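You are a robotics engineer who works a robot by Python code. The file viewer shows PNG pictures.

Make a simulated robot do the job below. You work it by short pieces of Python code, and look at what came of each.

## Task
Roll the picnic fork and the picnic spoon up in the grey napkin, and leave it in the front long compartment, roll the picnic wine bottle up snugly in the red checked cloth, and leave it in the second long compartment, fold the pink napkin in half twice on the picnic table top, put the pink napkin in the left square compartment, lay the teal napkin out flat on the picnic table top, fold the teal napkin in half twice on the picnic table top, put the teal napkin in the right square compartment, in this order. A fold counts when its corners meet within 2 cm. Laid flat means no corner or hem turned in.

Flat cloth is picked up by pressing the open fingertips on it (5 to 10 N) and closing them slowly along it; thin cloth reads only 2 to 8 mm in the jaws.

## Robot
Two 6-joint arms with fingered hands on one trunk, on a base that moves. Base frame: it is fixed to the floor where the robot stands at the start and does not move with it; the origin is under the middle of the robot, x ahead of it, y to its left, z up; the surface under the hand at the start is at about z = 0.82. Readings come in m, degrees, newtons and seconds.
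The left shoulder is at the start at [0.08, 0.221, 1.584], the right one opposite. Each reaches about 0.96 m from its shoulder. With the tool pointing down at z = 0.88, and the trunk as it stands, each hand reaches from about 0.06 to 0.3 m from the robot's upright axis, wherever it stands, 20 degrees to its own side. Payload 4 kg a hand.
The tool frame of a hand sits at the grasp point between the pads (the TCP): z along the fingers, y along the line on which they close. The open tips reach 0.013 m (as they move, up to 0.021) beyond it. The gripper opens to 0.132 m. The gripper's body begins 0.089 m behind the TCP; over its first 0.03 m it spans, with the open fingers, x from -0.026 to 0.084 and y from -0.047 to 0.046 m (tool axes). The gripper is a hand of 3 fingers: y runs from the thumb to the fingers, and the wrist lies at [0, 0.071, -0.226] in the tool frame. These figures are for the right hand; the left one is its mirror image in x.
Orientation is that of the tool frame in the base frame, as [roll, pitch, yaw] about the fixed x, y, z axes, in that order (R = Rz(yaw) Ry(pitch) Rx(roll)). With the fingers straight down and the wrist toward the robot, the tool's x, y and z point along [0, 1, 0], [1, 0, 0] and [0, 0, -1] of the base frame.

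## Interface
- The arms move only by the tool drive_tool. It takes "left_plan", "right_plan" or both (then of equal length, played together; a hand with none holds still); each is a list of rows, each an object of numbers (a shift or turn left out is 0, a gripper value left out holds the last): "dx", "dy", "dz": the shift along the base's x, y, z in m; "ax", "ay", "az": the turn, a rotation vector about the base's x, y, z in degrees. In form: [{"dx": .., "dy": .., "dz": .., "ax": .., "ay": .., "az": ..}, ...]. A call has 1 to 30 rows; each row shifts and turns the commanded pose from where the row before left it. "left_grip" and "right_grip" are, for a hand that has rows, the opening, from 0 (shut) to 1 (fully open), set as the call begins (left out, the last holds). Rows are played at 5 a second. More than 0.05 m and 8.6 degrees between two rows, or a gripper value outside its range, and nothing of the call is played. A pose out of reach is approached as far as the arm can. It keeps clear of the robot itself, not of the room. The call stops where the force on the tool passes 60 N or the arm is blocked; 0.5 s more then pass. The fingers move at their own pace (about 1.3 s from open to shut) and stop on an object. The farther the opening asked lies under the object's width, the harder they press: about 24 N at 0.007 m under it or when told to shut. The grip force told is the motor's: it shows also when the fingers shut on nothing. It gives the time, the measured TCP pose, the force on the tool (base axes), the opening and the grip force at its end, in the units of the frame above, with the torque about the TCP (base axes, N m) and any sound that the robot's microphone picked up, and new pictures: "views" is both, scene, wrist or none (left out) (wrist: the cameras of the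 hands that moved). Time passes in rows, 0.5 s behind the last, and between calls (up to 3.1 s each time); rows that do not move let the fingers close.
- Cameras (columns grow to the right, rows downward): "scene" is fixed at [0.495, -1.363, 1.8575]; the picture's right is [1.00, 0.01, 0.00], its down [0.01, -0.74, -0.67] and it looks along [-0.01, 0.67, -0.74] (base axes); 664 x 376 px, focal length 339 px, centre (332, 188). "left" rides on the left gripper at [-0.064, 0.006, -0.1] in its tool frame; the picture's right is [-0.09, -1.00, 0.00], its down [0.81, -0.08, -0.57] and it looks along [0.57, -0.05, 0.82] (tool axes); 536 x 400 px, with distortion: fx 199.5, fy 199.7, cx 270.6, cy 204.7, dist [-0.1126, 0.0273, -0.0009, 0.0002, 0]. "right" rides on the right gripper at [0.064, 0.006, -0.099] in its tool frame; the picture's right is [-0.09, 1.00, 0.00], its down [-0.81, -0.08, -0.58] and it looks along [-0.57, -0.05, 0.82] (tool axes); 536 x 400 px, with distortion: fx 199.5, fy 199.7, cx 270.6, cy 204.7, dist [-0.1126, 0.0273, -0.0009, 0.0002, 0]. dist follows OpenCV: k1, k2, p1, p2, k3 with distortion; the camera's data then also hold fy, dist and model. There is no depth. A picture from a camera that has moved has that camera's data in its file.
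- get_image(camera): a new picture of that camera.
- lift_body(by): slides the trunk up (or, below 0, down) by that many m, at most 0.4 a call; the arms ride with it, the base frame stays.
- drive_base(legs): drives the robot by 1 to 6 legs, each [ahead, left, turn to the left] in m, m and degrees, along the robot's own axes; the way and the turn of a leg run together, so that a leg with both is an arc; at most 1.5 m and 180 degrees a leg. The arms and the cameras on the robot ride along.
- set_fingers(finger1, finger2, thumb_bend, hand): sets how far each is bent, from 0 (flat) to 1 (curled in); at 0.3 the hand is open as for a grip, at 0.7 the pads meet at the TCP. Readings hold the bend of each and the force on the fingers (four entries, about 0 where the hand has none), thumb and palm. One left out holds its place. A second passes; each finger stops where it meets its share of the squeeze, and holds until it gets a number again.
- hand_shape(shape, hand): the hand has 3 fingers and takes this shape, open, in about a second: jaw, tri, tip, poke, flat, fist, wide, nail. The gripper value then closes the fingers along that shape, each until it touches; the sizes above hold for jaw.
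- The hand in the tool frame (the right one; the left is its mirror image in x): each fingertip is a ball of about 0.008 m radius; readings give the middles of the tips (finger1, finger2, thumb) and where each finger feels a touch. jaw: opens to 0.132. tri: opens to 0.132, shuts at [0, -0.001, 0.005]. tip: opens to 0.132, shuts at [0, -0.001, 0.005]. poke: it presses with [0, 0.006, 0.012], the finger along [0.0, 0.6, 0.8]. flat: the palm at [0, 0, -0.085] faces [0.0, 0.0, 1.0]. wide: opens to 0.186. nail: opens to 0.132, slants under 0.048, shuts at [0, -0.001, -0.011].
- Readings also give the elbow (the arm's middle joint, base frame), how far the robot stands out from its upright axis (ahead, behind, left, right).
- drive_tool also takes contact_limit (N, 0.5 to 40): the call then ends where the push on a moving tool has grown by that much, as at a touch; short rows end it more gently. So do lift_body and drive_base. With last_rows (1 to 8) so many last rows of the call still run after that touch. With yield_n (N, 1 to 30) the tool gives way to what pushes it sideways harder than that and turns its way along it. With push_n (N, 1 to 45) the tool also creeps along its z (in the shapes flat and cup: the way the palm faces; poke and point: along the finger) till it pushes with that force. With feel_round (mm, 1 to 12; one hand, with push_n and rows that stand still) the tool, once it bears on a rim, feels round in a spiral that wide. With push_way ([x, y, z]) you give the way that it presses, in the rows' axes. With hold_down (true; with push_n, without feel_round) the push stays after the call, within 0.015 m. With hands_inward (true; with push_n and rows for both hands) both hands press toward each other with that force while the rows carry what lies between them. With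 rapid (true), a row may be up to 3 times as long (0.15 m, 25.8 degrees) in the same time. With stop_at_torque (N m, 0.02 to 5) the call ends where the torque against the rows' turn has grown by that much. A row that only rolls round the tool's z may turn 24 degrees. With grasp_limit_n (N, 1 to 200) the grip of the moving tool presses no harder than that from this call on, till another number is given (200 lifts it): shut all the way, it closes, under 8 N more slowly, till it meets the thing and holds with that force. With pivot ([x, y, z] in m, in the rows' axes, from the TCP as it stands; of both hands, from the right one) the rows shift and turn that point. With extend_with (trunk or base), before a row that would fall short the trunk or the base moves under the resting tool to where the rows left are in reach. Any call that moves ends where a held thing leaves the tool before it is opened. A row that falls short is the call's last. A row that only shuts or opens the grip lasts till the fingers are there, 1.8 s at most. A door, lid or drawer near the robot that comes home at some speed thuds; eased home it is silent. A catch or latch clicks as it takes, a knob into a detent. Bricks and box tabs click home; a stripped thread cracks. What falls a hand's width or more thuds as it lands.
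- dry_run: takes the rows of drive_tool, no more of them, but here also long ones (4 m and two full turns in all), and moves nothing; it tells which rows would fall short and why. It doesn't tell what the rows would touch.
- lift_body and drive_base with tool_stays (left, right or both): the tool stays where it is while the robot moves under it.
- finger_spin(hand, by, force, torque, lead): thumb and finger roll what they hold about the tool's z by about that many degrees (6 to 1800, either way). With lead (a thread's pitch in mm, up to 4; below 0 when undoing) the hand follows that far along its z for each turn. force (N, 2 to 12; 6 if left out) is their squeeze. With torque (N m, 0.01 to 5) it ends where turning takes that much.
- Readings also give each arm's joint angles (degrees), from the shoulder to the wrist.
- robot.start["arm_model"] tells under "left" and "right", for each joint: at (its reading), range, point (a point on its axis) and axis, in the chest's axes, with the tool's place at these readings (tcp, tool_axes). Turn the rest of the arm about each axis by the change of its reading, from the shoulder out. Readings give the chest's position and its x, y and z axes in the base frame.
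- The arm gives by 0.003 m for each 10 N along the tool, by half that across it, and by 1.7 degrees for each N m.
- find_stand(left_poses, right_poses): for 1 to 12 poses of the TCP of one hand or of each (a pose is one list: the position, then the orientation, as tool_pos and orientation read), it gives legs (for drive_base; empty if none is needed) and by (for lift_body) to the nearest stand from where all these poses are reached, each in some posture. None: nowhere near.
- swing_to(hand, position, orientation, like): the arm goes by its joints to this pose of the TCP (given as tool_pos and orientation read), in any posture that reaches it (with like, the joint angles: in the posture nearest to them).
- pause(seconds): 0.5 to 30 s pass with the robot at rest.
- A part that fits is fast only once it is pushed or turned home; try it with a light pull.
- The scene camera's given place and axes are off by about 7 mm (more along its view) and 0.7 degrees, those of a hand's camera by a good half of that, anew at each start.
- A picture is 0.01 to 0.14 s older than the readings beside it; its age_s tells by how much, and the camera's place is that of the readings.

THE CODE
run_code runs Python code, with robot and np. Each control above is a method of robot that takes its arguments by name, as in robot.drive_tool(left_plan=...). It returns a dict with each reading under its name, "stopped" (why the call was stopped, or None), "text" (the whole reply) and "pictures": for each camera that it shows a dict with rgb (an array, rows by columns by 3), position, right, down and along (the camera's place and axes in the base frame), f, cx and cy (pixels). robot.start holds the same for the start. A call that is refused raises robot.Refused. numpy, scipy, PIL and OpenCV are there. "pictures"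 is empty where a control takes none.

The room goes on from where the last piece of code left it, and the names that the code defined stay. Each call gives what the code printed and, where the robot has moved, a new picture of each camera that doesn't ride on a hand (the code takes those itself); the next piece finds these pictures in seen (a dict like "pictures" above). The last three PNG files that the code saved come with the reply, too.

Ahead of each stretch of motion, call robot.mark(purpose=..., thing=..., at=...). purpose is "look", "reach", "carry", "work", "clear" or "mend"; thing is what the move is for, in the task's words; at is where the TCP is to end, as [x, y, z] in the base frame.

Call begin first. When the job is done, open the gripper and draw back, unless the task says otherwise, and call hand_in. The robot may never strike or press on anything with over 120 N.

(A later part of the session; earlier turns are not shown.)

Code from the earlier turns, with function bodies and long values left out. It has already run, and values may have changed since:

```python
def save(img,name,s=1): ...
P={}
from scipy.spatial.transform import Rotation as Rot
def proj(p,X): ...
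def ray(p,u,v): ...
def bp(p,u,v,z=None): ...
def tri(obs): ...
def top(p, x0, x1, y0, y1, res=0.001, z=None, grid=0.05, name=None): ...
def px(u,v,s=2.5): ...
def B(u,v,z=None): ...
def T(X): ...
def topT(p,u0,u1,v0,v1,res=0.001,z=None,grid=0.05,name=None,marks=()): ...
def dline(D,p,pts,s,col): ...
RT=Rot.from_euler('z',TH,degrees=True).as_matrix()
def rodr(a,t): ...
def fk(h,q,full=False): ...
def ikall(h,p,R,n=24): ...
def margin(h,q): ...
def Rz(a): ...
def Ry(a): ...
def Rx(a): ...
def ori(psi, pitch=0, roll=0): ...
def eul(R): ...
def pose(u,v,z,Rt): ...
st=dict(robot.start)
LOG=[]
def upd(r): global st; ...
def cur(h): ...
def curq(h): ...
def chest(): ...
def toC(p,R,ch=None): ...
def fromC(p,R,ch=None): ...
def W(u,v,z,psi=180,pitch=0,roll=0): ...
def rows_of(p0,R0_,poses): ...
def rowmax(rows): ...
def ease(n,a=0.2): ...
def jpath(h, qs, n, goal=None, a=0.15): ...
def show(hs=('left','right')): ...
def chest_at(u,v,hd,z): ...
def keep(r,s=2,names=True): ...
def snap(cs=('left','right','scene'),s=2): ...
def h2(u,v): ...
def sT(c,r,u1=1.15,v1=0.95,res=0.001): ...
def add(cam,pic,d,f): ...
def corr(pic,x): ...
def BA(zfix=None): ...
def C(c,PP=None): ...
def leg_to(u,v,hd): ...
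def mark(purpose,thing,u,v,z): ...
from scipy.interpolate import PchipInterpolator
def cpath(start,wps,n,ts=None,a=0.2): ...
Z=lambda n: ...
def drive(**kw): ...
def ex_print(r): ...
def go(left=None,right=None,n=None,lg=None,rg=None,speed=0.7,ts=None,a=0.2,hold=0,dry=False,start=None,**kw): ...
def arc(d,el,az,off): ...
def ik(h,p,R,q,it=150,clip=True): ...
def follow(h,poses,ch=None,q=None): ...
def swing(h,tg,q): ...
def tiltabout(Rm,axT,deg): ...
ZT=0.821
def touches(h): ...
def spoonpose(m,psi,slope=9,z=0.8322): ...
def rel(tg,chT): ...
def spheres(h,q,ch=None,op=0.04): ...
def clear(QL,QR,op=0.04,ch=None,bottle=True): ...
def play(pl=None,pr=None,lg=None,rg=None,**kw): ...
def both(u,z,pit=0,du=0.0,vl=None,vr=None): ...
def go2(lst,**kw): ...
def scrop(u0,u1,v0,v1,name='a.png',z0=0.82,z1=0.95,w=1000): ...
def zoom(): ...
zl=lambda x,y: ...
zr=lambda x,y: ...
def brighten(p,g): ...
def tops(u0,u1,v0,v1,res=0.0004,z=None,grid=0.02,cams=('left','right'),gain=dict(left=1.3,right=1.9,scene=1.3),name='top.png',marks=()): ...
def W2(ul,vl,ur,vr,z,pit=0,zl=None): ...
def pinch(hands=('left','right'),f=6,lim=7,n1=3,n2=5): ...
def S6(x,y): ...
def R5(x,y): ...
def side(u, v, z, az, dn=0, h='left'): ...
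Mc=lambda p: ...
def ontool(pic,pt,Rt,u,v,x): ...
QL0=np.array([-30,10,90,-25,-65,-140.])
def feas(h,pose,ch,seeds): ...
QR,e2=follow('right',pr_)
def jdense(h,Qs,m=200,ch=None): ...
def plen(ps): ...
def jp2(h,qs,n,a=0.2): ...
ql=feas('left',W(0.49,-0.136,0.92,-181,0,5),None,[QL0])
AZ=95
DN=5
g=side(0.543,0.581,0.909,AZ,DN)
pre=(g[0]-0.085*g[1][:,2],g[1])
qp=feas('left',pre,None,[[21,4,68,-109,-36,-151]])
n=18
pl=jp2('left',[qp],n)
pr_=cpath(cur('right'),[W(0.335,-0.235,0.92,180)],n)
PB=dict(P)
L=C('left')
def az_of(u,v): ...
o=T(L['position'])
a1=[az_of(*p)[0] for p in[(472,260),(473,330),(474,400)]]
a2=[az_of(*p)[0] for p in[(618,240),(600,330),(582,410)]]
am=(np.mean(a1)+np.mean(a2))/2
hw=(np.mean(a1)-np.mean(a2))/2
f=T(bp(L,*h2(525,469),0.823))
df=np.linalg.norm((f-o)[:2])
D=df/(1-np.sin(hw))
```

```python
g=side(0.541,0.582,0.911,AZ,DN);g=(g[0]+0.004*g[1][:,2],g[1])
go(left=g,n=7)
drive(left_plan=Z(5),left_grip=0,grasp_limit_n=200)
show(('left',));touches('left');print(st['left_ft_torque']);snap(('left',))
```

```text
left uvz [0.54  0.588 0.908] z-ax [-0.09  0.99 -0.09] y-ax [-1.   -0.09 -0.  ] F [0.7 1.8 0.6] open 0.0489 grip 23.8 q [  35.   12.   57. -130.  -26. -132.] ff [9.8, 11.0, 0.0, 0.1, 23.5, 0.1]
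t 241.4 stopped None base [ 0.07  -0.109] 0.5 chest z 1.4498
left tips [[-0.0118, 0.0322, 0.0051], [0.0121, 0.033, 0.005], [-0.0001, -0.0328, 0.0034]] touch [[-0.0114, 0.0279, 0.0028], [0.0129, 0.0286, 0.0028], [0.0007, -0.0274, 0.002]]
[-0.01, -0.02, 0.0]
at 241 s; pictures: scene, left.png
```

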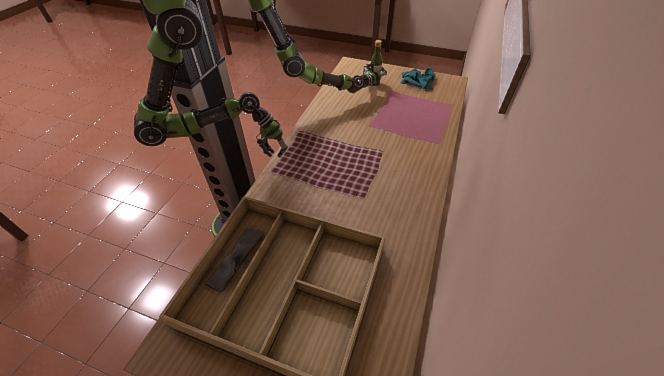

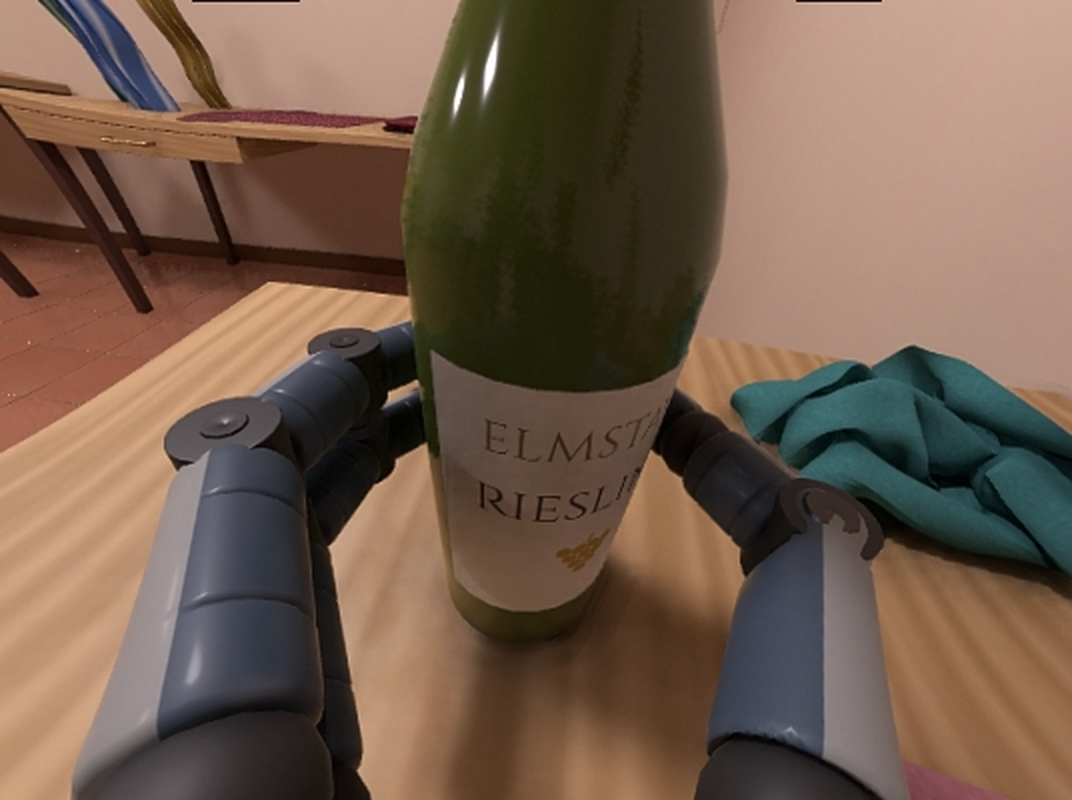

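```python
PB2=dict(P)
mark('carry','picnic wine bottle',0.495,-0.136,0.85)
p,R=cur('left');go(left=(p+RT@[0.004,-0.02,0.055],R),n=7,hold=2)
show(('left',));touches('left');print(T(st['left_ft_torque']),st['left_mean force']);snap(('left',))
```

```text
left uvz [0.545 0.565 0.965] z-ax [-0.09  0.99 -0.09] y-ax [-1.   -0.09  0.  ] F [-0.  -0.2 -7.5] open 0.0054 grip 24.1 q [  32.    6.   74. -102.  -23. -162.] ff [0.1, 8.8, 0.1, 0.0, 8.8, 0.1]
t 244.0 stopped None base [ 0.07  -0.109] 0.5 chest z 1.45
left tips [[-0.0127, 0.0027, 0.0022], [0.0116, 0.0038, 0.0019], [-0.0009, -0.001, -0.0011]] touch [None, [0.0106, 0.03, -0.0515], [0.0022, -0.0273, -0.057]]
[0.326 0.006 0.01 ] [-0.05, 0.13, -6.66]
at 244 s; pictures: scene, left.png
```

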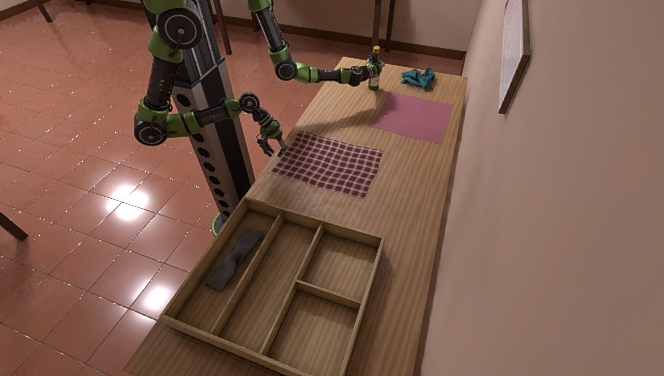

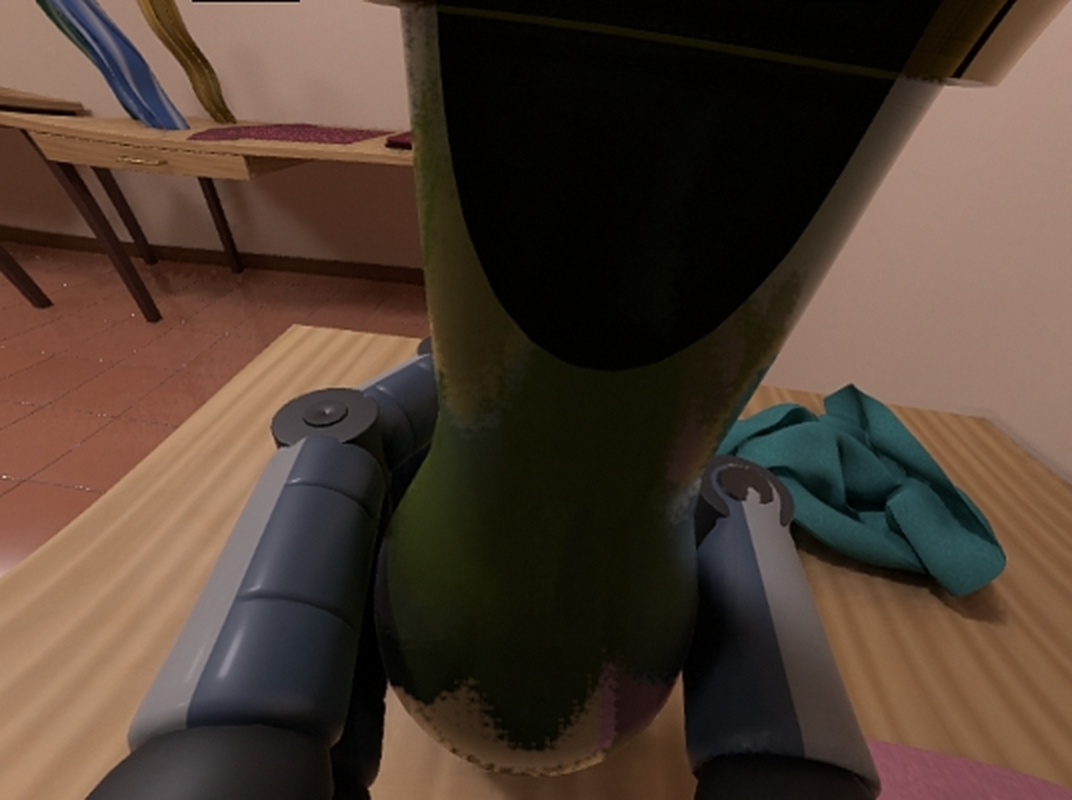

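```python
snap();scrop(0.42,0.66,0.4,0.65,z1=1.1)
S=C('scene');print([ (z,proj(S,B(0.549,0.512,z)[None])[0].round(1)) for z in(0.821,0.841,0.861,1.061,1.081,1.101)])
save(np.clip(P['scene']['rgb'][35:105,340:410]*1.3,0,255).astype(np.uint8),'b.png',12)
```

```text
[(0.821, array([371.6,  89.7])), (0.841, array([371.9,  86.5])), (0.861, array([372.2,  83.3])), (1.061, array([375.4,  47.5])), (1.081, array([375.8,  43.6])), (1.101, array([376.1,  39.6]))]
at 244 s; pictures: right.png, a.png, b.png
```

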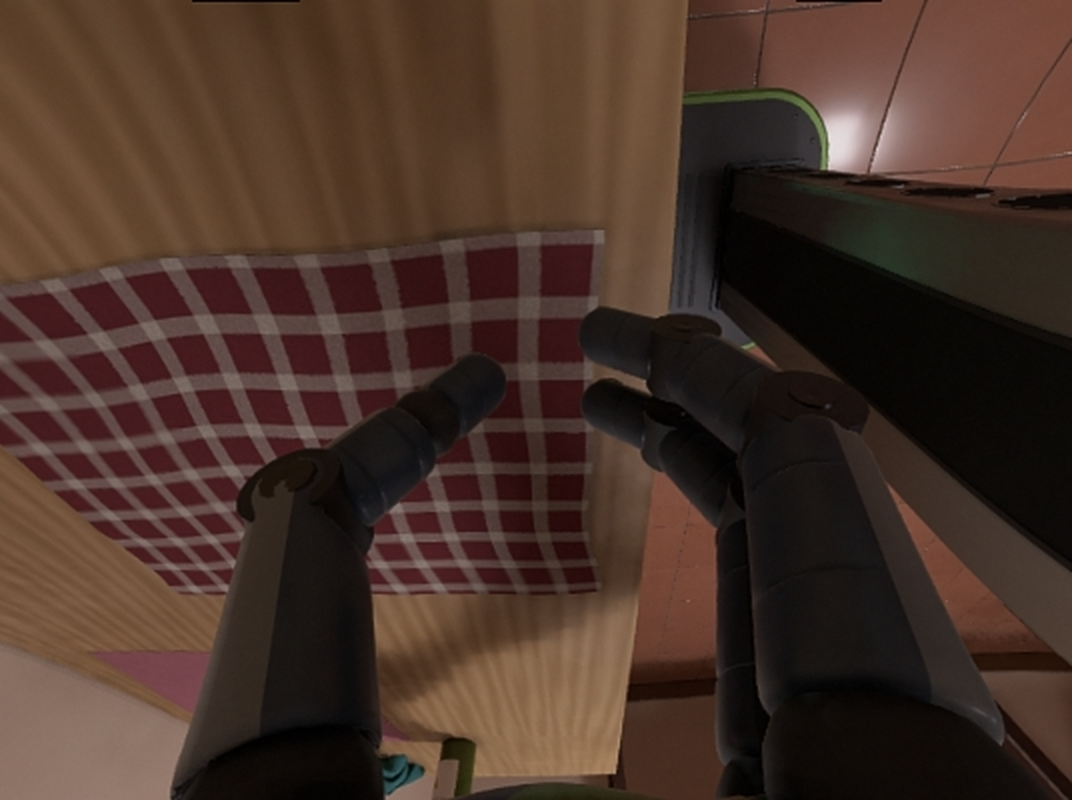

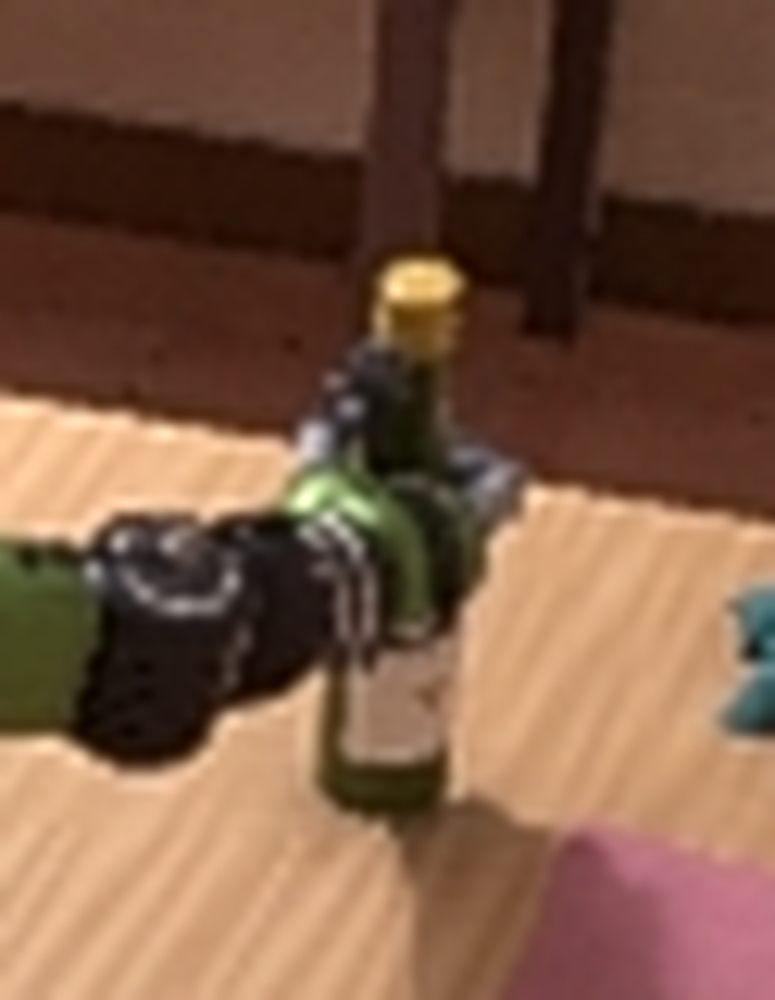

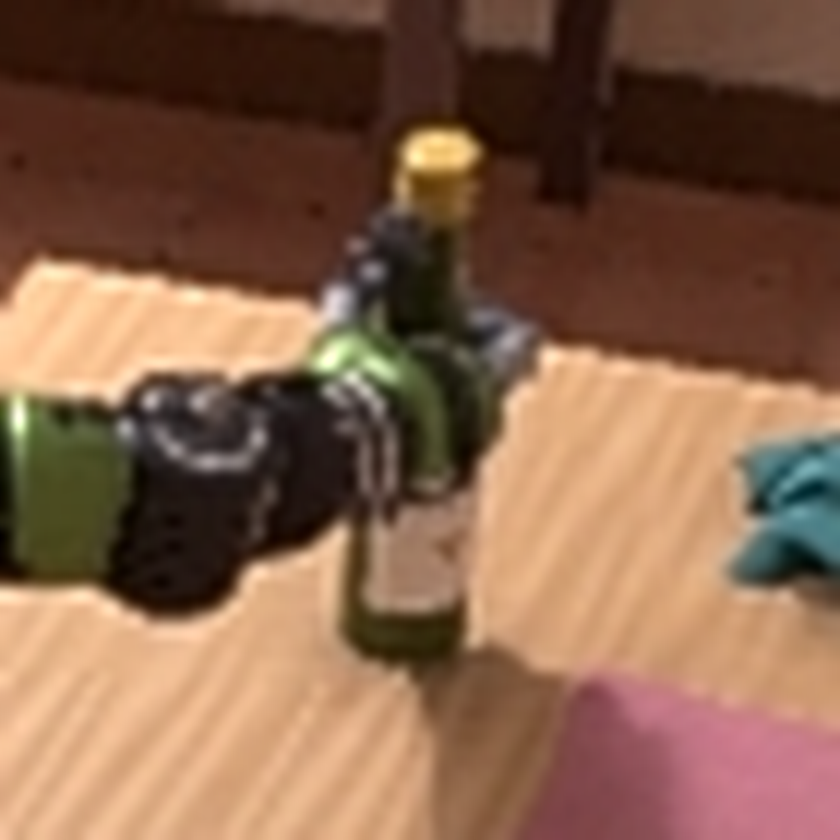

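```python
X,e=tri([(C('scene'),373.2,89.6),(C('right'),*h2(460,738))]);print(T(X).round(3),e)
mark('mend','picnic wine bottle',0.545,0.565,0.95)
r=drive(left_plan=[dict(dz=-0.002)]*14,contact_limit=5)
show(('left',));touches('left');print(T(st['left_ft_torque']));snap();save(np.clip(P['scene']['rgb'][35:105,340:410]*1.3,0,255).astype(np.uint8),'b.png',12)
```

```text
[0.555 0.515 0.826] [np.float64(0.004722637062673077), np.float64(0.004722637062672914)]
STOPPED stopped in row 4 (left hand): the force on the tool changed by as much as was asked; the commanded pose now lies on the row's line, as far along as the tool got
stopped in row 4 (left hand): the force on the tool changed by as much as was asked; the commanded pose now lies on the row's line, as far along as the tool got
left uvz [0.544 0.565 0.963] z-ax [-0.09  0.99 -0.1 ] y-ax [-1.   -0.09  0.  ] F [-0.5  1.3 -3.8] open 0.005 grip 24.4 q [  32.    6.   74. -102.  -22. -162.] ff [0.0, 9.5, 0.2, 0.0, 9.8, 0.0]
t 245.3 stopped stopped in row 4 (left hand): the force on the tool changed by as much as was asked; the commanded pose now lies on the row's line, as far along as the tool got base [ 0.07  -0.109] 0.5 chest z 1.45
left tips [[-0.0127, 0.0027, 0.0022], [0.0116, 0.0038, 0.0019], [-0.0009, -0.001, -0.0011]] touch [None, [0.0105, 0.03, -0.0519], [0.0025, -0.0276, -0.0567]]
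[0.133 0.014 0.   ]
at 245 s; pictures: scene, left.png, right.png, b.png
```

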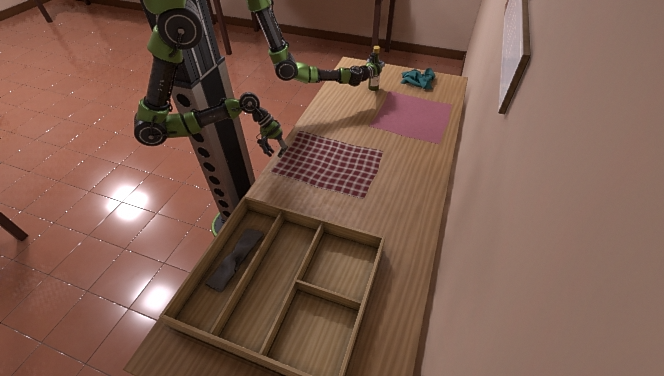

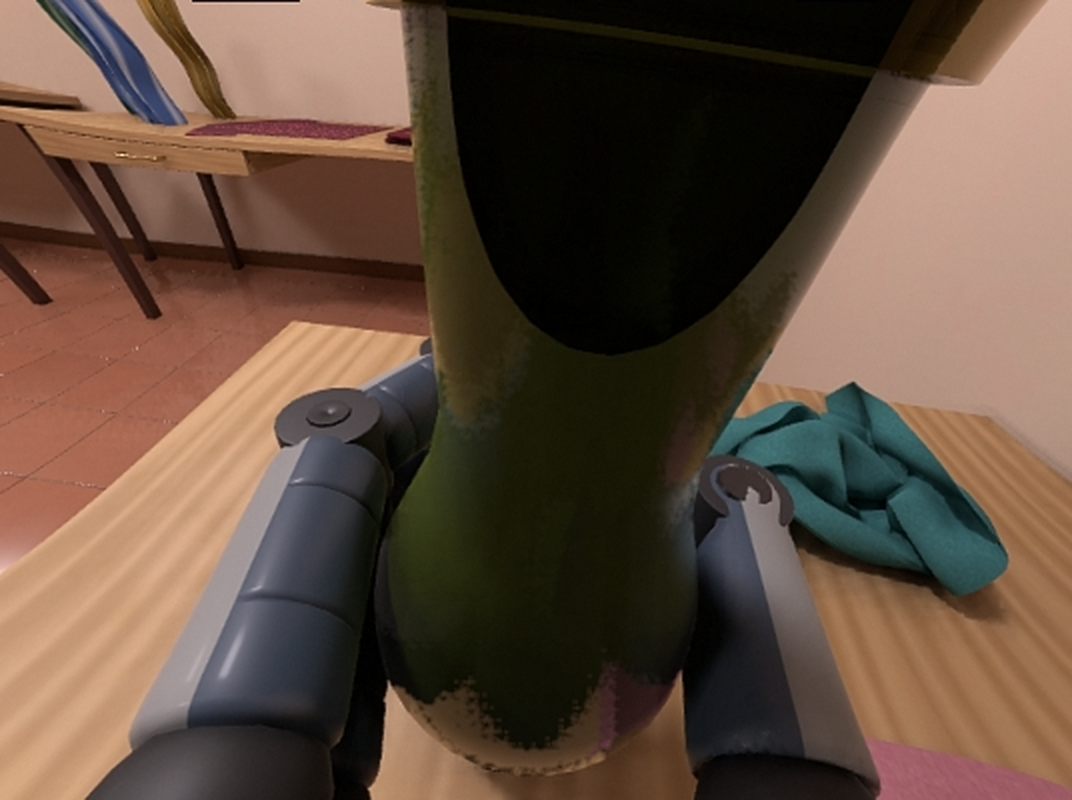

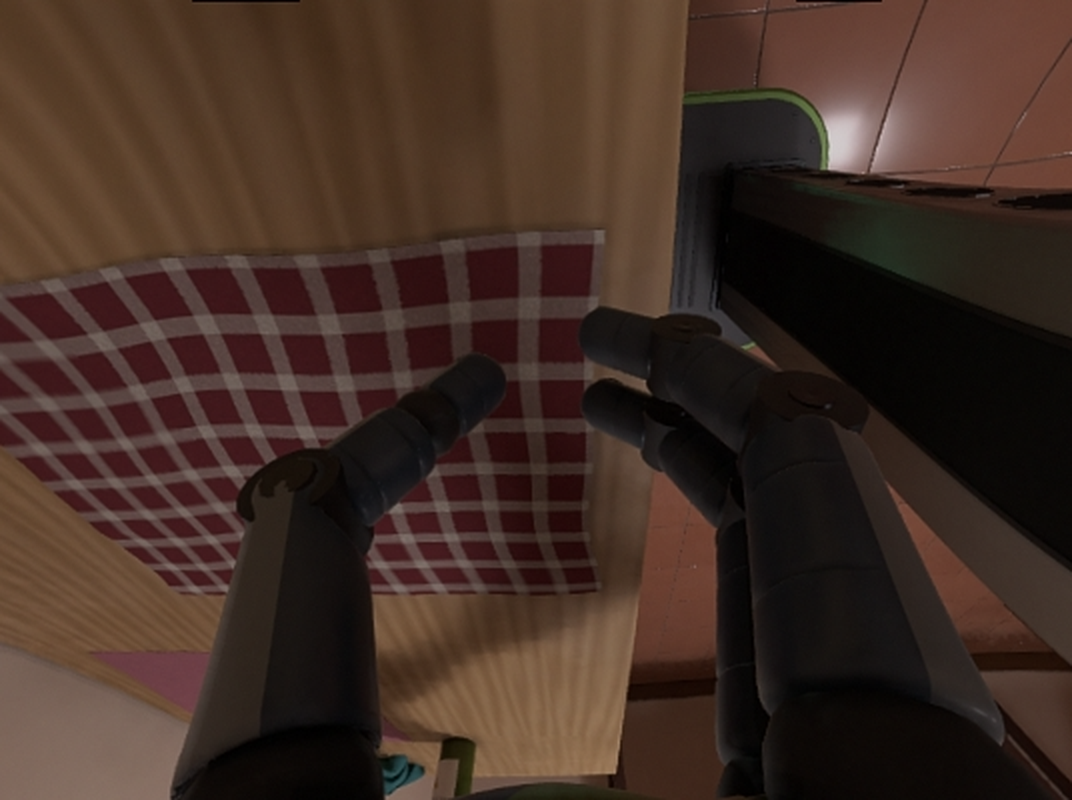

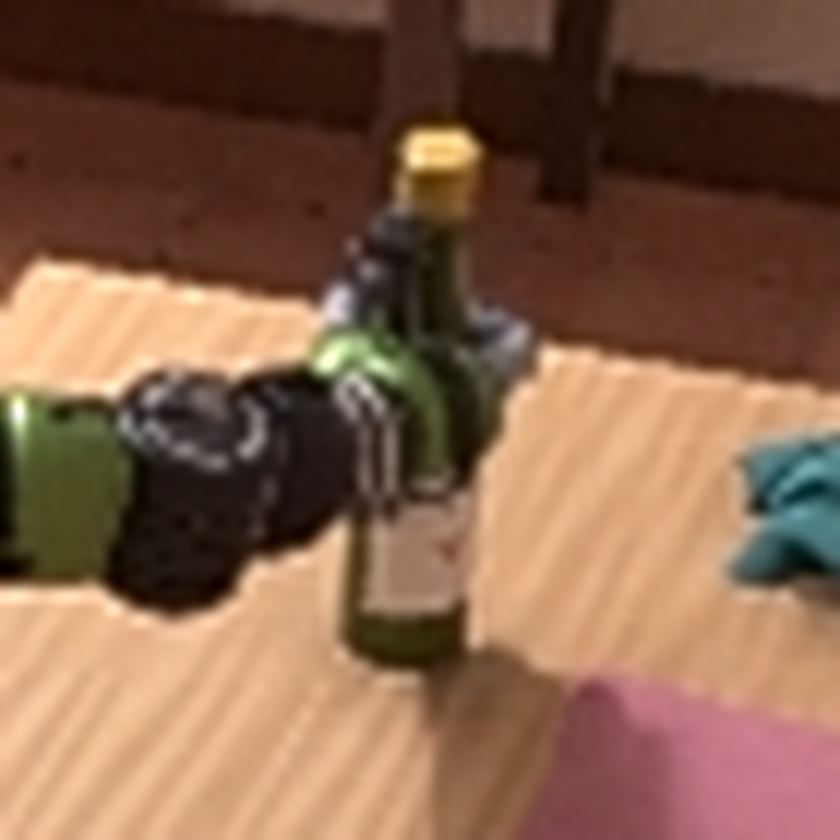

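```python
from scipy.optimize import least_squares
L=C('left');S=C('scene');Rr=C('right')
prof_z=[0,0.137,0.156,0.177,0.193,0.215];prof_r=[0.0303,0.0301,0.0243,0.016,0.0133,0.0131]
def bres(x,obs):
    a=Rx(x[2])@Ry(x[3])@np.array([0,0,1.]);b=np.array([x[0],x[1],x[4]]);out=[]
    for pic,u,v in obs:
        o=T(pic['position']);d=T(ray(pic,u,v));ts=np.linspace(0.005,0.3,1200) if np.linalg.norm(o-b)<0.4 else np.linspace(-0.2,0.2,800)+(b-o)@d
        X=o+ts[:,None]*d-b;h=X@a;rr=np.linalg.norm(X-h[:,None]*a,axis=1);out.append((rr-np.interp(h,prof_z,prof_r)).min())
    return np.array(out)
obs=[(L,*h2(*p)) for p in[(412,100),(425,250),(438,420),(378,600),(400,710),(520,775),(660,715),(697,580),(720,455),(800,310),(900,125)]]
def full(x):
    a=Rx(x[2])@Ry(x[3])@np.array([0,0,1.]);b=np.array([x[0],x[1],x[4]])
    top=proj(S,(RT@(b+0.24*a))[None])[0];low=b[2]-0.03*np.sqrt(1-a[2]**2)
    return np.r_[bres(x,obs)*1000,(top-[376.2,47.0])*0.5,(low-0.8215)*1000,bres(x,[(S,368.0,86),(S,378.6,84),(Rr,*h2(442,750)),(Rr,*h2(476,750))])*300]
s=least_squares(full,[0.55,0.53,5,0,0.825],diff_step=1e-3,x_scale=[0.01,0.01,3,3,0.01]);print(s.x.round(4),s.fun.round(1))
```

```text
[0.551 0.523 4.857 0.102 0.825] [-0.2 -0.2 -0.3  1.   1.  -0.7 -0.1  0.4  0.3  0.  -0.2 -0.3  0.4  0.5 -1.2  0.2 -0.3 -0.7]
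at 245 s; pictures: none, as the robot has not moved
```

```python
p,R=cur('left')
go(left=(p+RT@[-0.001,0.011,-0.0045],R),n=4,a=0.1)
show(('left',))
drive(left_plan=Z(3),left_grip=0.75)
p,R=cur('left')
g=side(0.551,0.523,0.911,AZ,DN);g=(g[0]-0.004*g[1][:,2],g[1])
go(left=[(p+RT@[0.003,-0.03,-0.008],R),g],n=8)
show(('left',));snap(('left','scene'))
```

```text
left uvz [0.545 0.578 0.961] z-ax [-0.08  0.99 -0.11] y-ax [-1.   -0.09 -0.  ] F [-0.5  1.   5. ] open 0.005 grip 24.1 q [  34.    7.   72. -104.  -21. -160.] ff [0.1, 9.4, 0.1, 0.0, 11.3, 0.0]
t 246.5 stopped None base [ 0.07  -0.109] 0.5 chest z 1.4505
left uvz [0.549 0.519 0.91 ] z-ax [-0.08  1.   -0.05] y-ax [-1.   -0.08 -0.  ] F [ 1.6  1.5 -0.6] open 0.0982 grip 0.1 q [  26.    7.   61. -121.  -34. -141.] ff [0.1, 0.1, 0.0, 0.0, 0.0, 0.1]
t 252.0 stopped None base [ 0.07  -0.109] 0.5 chest z 1.4504
at 252 s; pictures: scene, left.png
```

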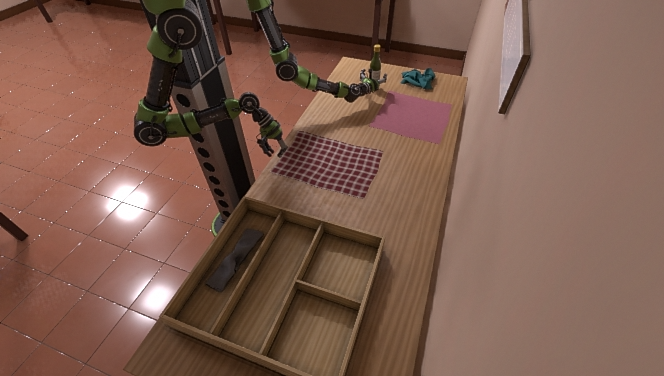

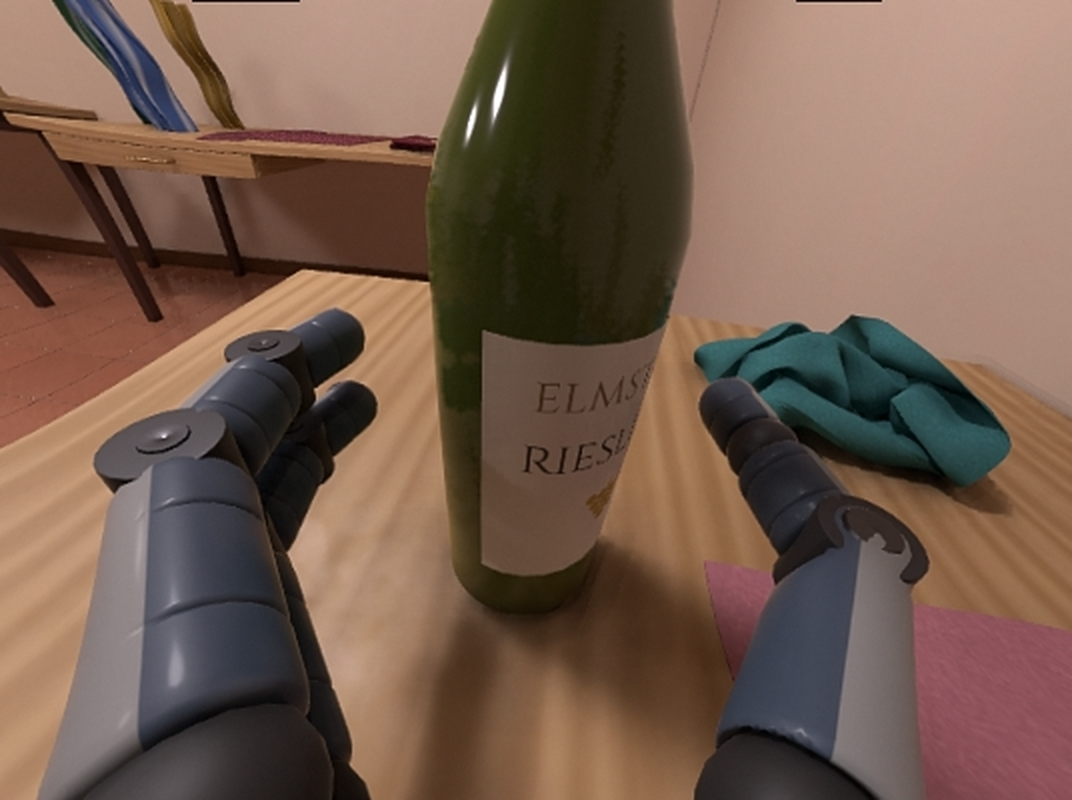

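```python
def axis_from(pic,lefts,rights,Rb=0.030):
    f=lambda p:(lambda d:np.arctan2(d[1],d[0]))(T(ray(pic,*h2(*p))))
    a1=np.mean([f(p) for p in lefts]);a2=np.mean([f(p) for p in rights]);am=(a1+a2)/2;D=Rb/np.sin((a1-a2)/2)
    return T(pic['position'])[:2]+D*np.array([np.cos(am),np.sin(am)])
a=axis_from(C('left'),[(430,260),(440,400),(452,550)],[(669,318),(635,430),(603,530)]);print(a)
p,R=cur('left');print('tool',R.T@(B(*a,p[2])-p))
print('first grip',axis_from(C('left',PB2),[(412,320),(430,450),(448,575)],[(682,368),(645,470),(605,565)]))
print('pre',axis_from(C('left',PB),[(472,260),(473,330),(474,400)],[(618,240),(600,330),(582,410)]))
r=robot.get_image(camera='left');upd(r) if 'left_tool_pos' in r else None;show(('left',))
```

```text
[0.55  0.523]
tool [-0.    -0.001  0.003]
first grip [0.542 0.578]
pre [0.541 0.577]
left uvz [0.549 0.519 0.91 ] z-ax [-0.08  1.   -0.05] y-ax [-1.   -0.08 -0.  ] F [ 1.6  1.5 -0.6] open 0.0982 grip 0.1 q [  26.    7.   61. -121.  -34. -141.] ff [0.1, 0.1, 0.0, 0.0, 0.0, 0.1]
t 252.0 stopped None base [ 0.07  -0.109] 0.5 chest z 1.4504
at 252 s; pictures: none, as the robot has not moved
```

```python
mark('reach','picnic wine bottle',0.55,0.52,0.91)
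drive(left_plan=Z(5),left_grip=0)
show(('left',));touches('left')
tp=np.array(st['left_fingertips']);tc=LOG[-1]['left_touch']
ang=[np.degrees(np.arctan2(a[2]-b[2],abs(a[1]-b[1]))) for a,b in zip(tp,tc) if b];print(np.round(ang))
if len(ang)==3 and abs((ang[0]+ang[1])/4+ang[2]/2)<11:
    mark('carry','picnic wine bottle',0.495,-0.136,0.855)
    p,R=cur('left');go(left=(p+RT@[0.002,-0.008,0.035],R),n=7,hold=2)
    show(('left',));touches('left');print(T(st['left_ft_torque']),st['left_mean force'])
snap(('left',))
```

```text
left uvz [0.55  0.519 0.91 ] z-ax [-0.08  1.   -0.05] y-ax [-1.   -0.08 -0.  ] F [ 0.5  0.4 -0.2] open 0.0535 grip 24.0 q [  26.    7.   61. -121.  -34. -141.] ff [10.3, 11.1, 0.0, 0.0, 21.2, 0.0]
t 255.0 stopped None base [ 0.07  -0.109] 0.5 chest z 1.4502
left tips [[-0.0122, 0.0347, 0.0051], [0.012, 0.0349, 0.005], [0.0002, -0.0358, 0.0032]] touch [[-0.0123, 0.0303, 0.0059], [0.0103, 0.0304, 0.0061], [0.0001, -0.0292, 0.0053]]
[-10. -14. -18.]
at 255 s; pictures: scene, left.png
```

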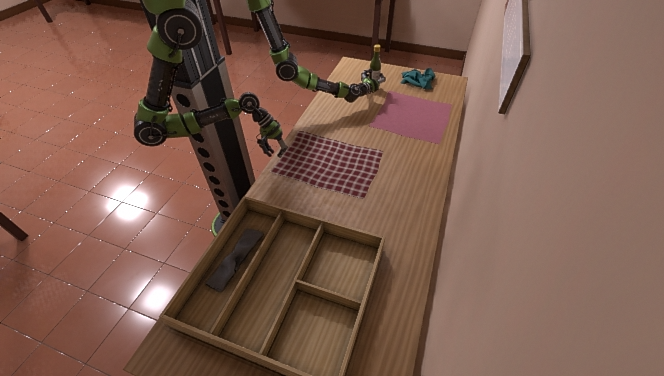

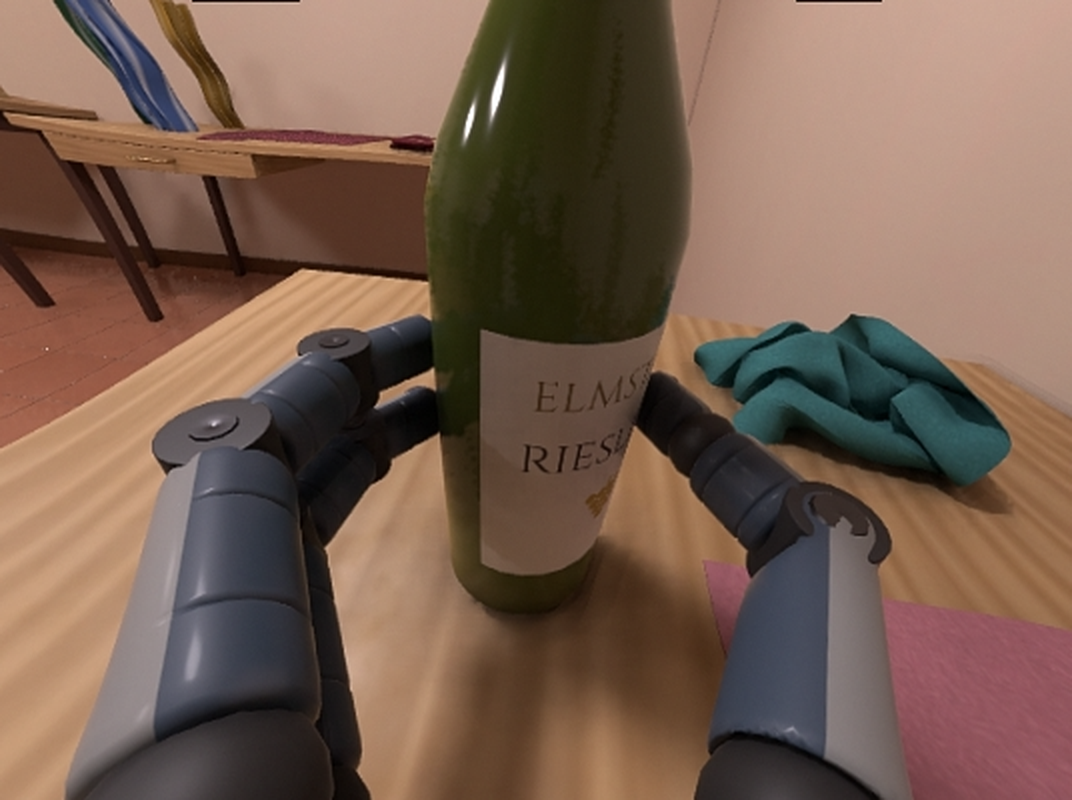

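```python
mark('carry','picnic wine bottle',0.495,-0.136,0.855)
p,R=cur('left');go(left=(p+RT@[0.002,-0.008,0.03],R),n=7,hold=3)
show(('left',));touches('left');print(T(st['left_ft_torque']),st['left_mean force']);snap(('left',))
```

```text
left uvz [0.552 0.509 0.939] z-ax [-0.09  0.99 -0.06] y-ax [-1.   -0.09 -0.  ] F [-0.3 -0.2 -7.2] open 0.0535 grip 24.0 q [  24.    4.   70. -111.  -32. -153.] ff [10.2, 11.5, 0.0, 0.1, 21.0, 0.0]
t 257.8 stopped None base [ 0.07  -0.109] 0.5 chest z 1.4498
left tips [[-0.0122, 0.0347, 0.0051], [0.012, 0.0349, 0.005], [0.0002, -0.0358, 0.0032]] touch [[-0.012, 0.0296, 0.0058], [0.0107, 0.0296, 0.0061], [0.0004, -0.0291, 0.005]]
[-0.079 -0.016 -0.03 ] [0.0, -0.19, -6.93]
at 258 s; pictures: scene, left.png
```

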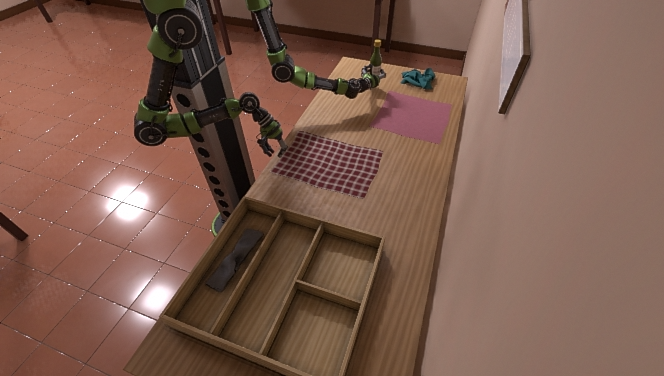

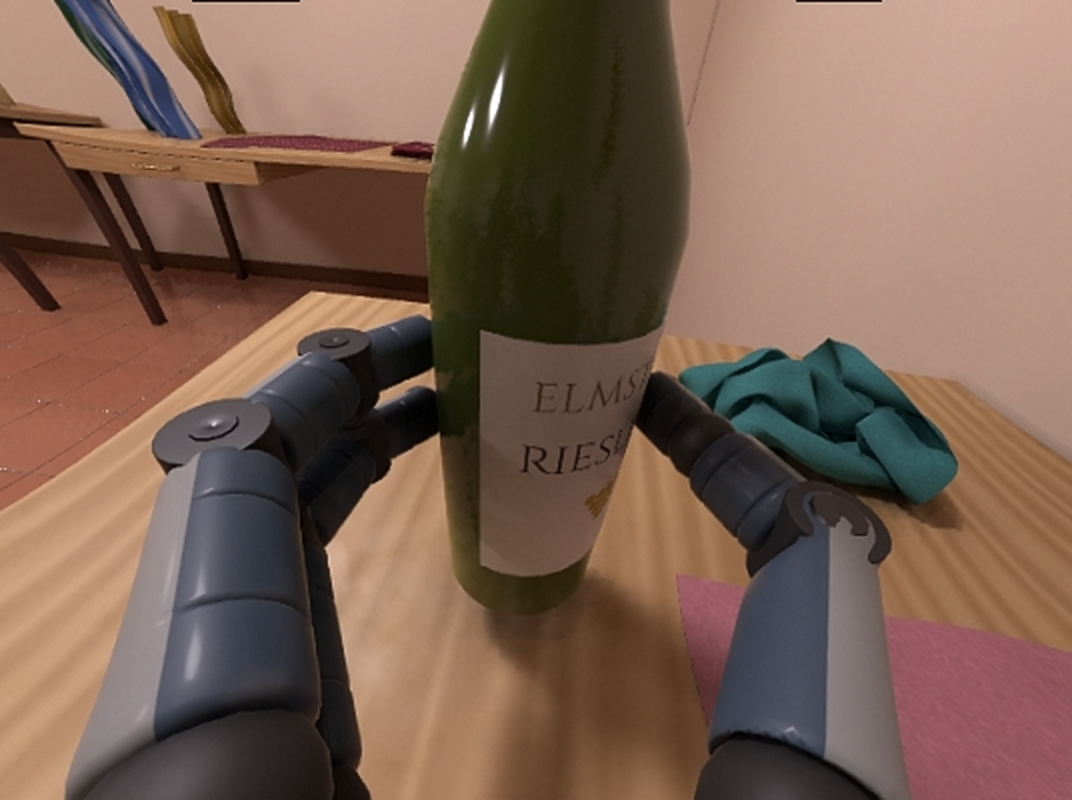

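```python
hov=W(0.497,-0.139,0.888,-180.7,0,-2.9)
ql=feas('left',hov,None,[QL0])
mid=(curq('left')+ql)/2;pm,Rm=fromC(*fk('left',mid));print(T(pm).round(3))
qm,e=ik('left',*toC(pm+RT@[-0.05,0,0.03],Rm),mid);print(qm.round(),e)
pl=jp2('left',[qm,ql],28,a=0.25)
nk=np.array([-0.9987,0,-0.05])
low=[(p+R@[0,0,0.003]-0.089*R@nk)[2]-0.03*np.sqrt(1-(R@nk)[2]**2)-ZT for p,R in pl]
print(np.round(low,3));print(np.array([T(p) for p,R in pl])[::3].round(3),rowmax(rows_of(*cur('left'),pl)))
QL,e1=follow('left',pl);print(e1,QL[:,5].min());clear(QL,[curq('right')]*len(QL),op=0.06,bottle=False);
```

```text
[0.631 0.23  0.899]
[ -10.   -6.  101.  -64.  -55. -151.] 7.489156075788042e-05
[0.03  0.032 0.034 0.036 0.039 0.041 0.042 0.042 0.041 0.038 0.035 0.03  0.024 0.017 0.012 0.008 0.006 0.005 0.004 0.006 0.008 0.012 0.017 0.021 0.026 0.029
 0.032 0.034]
[[ 0.552  0.503  0.941]
 [ 0.557  0.467  0.95 ]
 [ 0.565  0.398  0.958]
 [ 0.577  0.318  0.95 ]
 [ 0.583  0.232  0.928]
 [ 0.58   0.144  0.904]
 [ 0.567  0.054  0.888]
 [ 0.541 -0.037  0.882]
 [ 0.513 -0.107  0.885]
 [ 0.497 -0.139  0.888]] (np.float64(0.031680811442169776), np.float64(5.169518582346495))
6.090732010912529e-05 -153.19815824795447
min hand-hand 0.054 bottle 9.000 table L 0.044 R 0.086
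at 258 s; pictures: none, as the robot has not moved
```

```python
w=np.sin(np.pi*np.clip((np.arange(1,29)/28),0,1)**1.5)**2
pl2=[(p+np.array([0,0,0.032*k]),R) for (p,R),k in zip(pl,w)]
low=[(p+R@[0,0,0.003]-0.089*R@nk)[2]-0.03*np.sqrt(1-(R@nk)[2]**2)-ZT for p,R in pl2];print(np.round(low,3))
QL,e1=follow('left',pl2);print(e1,QL[:,5].min())
if e1<0.002 and min(low)>0.025:
    play(pl2);show(('left',));touches('left');print(T(st['left_ft_torque']));snap();scrop(0.28,0.75,-0.3,0.08,z1=0.95)
```

```text
[0.03  0.032 0.034 0.037 0.04  0.044 0.047 0.049 0.05  0.051 0.05  0.049 0.046 0.043 0.041 0.039 0.038 0.036 0.035 0.034 0.034 0.033 0.033 0.033 0.033 0.033
 0.033 0.034]
6.400246746907555e-05 -155.17541451929972
left uvz [ 0.495 -0.139  0.889] z-ax [-0.01 -0.05 -1.  ] y-ax [-1.    0.01  0.01] F [ 0.2 -1.  -7.4] open 0.0521 grip 23.8 q [ -42.   -2.  105.  -24.  -71. -137.] ff [9.5, 10.2, 0.1, 0.1, 18.9, 0.0]
t 264.5 stopped None base [ 0.07  -0.109] 0.5 chest z 1.4501
left tips [[-0.0121, 0.0333, 0.0045], [0.0123, 0.0341, 0.0045], [-0.0001, -0.0343, 0.0034]] touch [[-0.0122, 0.0294, 0.0052], [0.0108, 0.0281, 0.0067], [0.0004, -0.0292, 0.0051]]
[-0.006  0.019  0.01 ]
at 264 s; pictures: scene, left.png, right.png, a.png
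```

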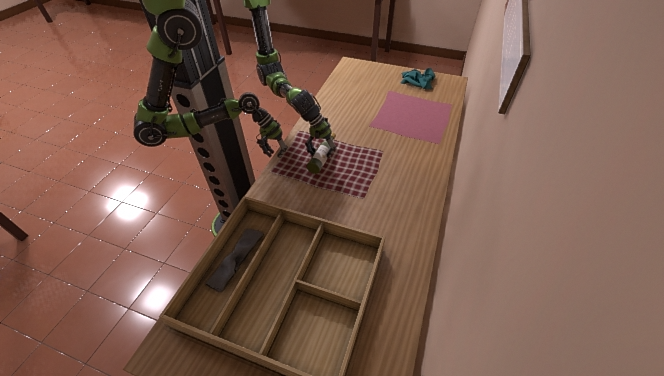

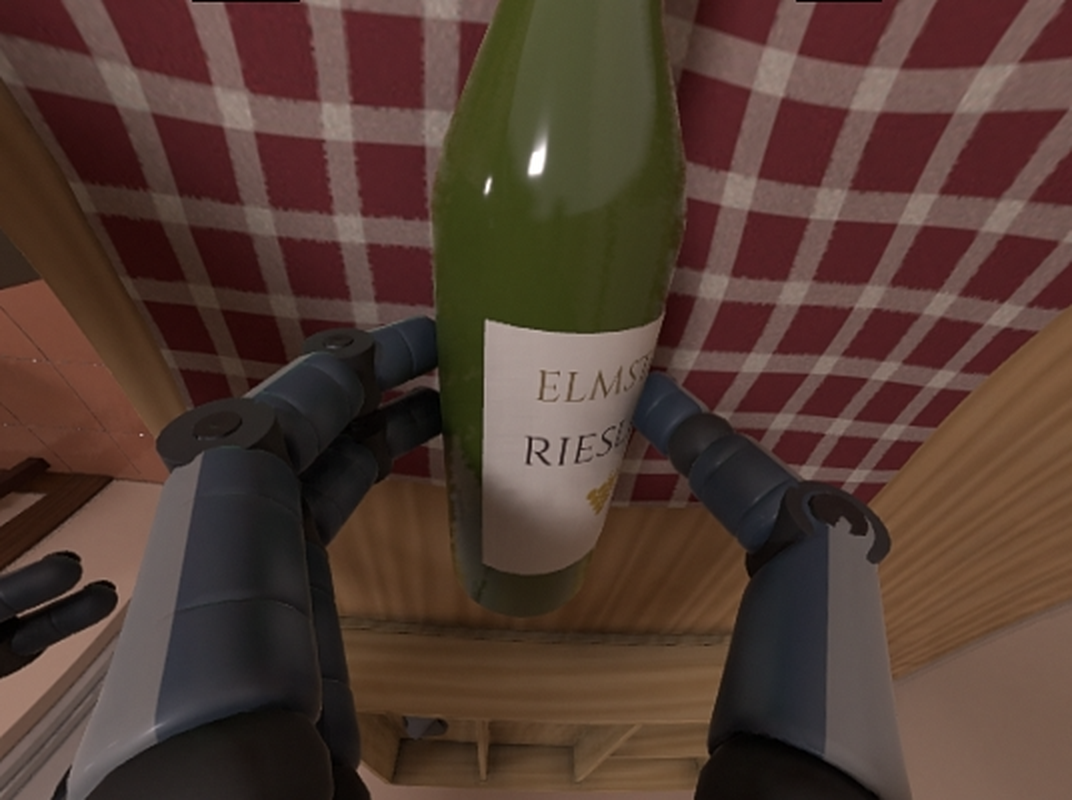

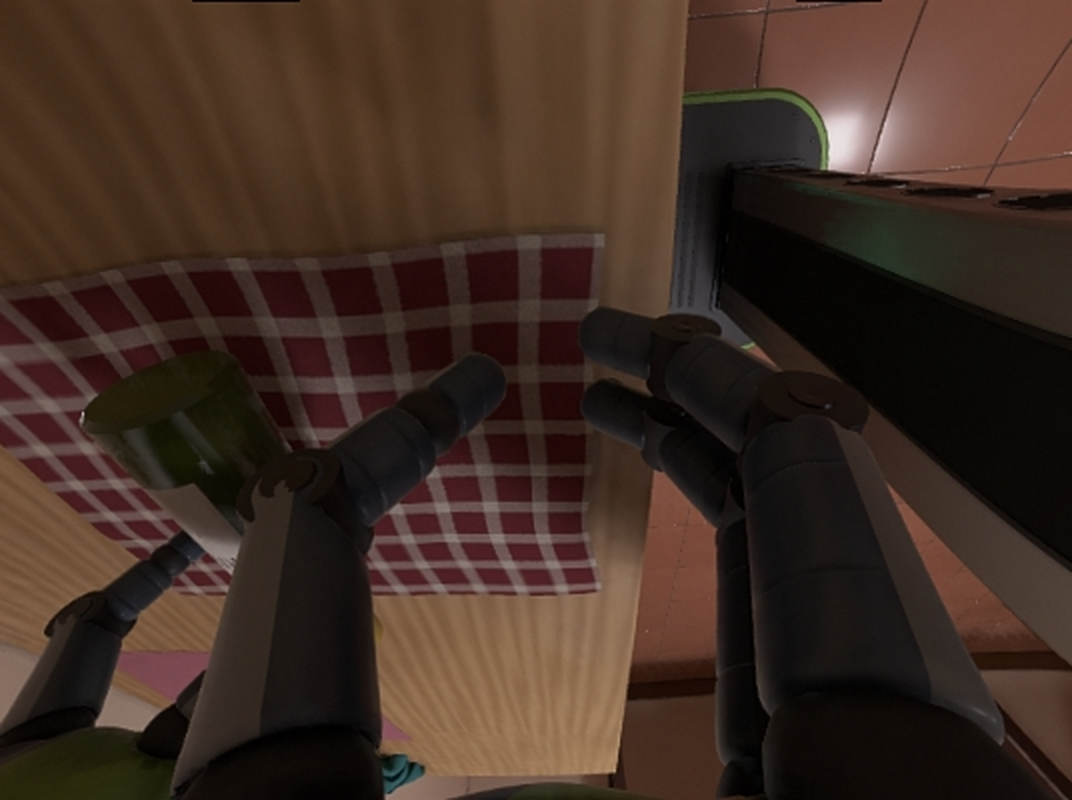

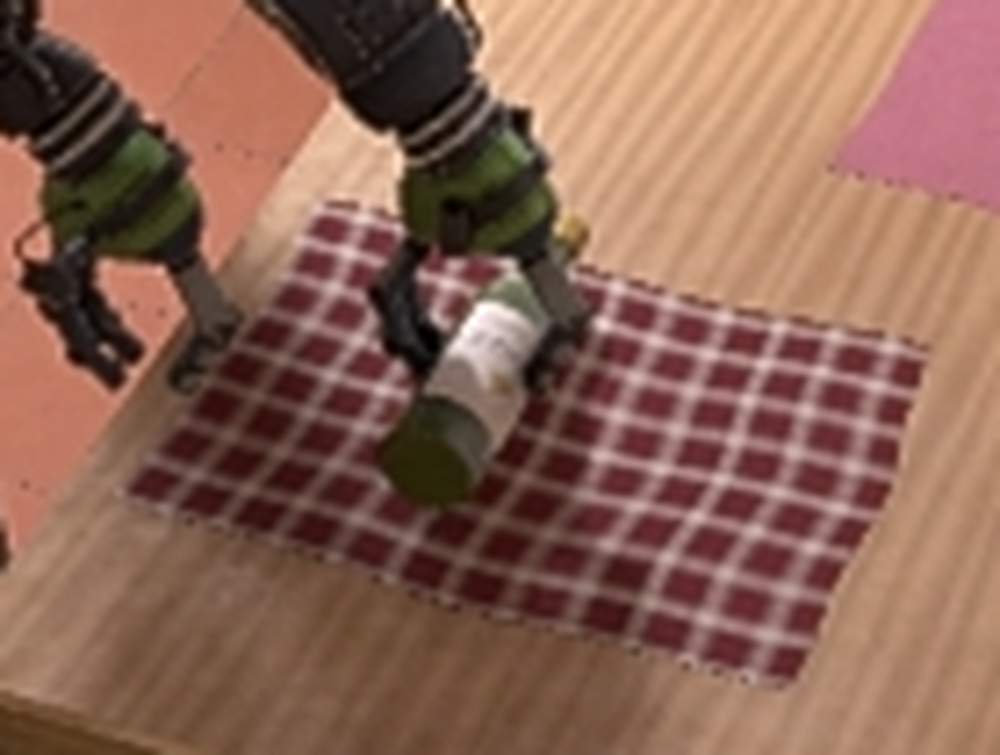

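```python
r=go(left=W(0.497,-0.139,0.852,-180.7,0,-2.9),n=10,a=0.1,contact_limit=6)
show(('left',));print(T(st['left_ft_torque']))
```

```text
STOPPED stopped in row 10 (left hand): the force on the tool changed by as much as was asked; the commanded pose now lies on the row's line, as far along as the tool got
stopped in row 10 (left hand): the force on the tool changed by as much as was asked; the commanded pose now lies on the row's line, as far along as the tool got
left uvz [ 0.497 -0.138  0.861] z-ax [-0.   -0.04 -1.  ] y-ax [-1.    0.01 -0.  ] F [-0.1 -0.  -4.4] open 0.0517 grip 24.0 q [ -42.   -2.  101.  -25.  -67. -136.] ff [10.2, 9.9, 0.0, 0.1, 18.9, 0.0]
t 266.9 stopped stopped in row 10 (left hand): the force on the tool changed by as much as was asked; the commanded pose now lies on the row's line, as far along as the tool got base [ 0.07  -0.109] 0.5 chest z 1.4501
[ 0.035  0.022 -0.01 ]
at 267 s; pictures: scene
```

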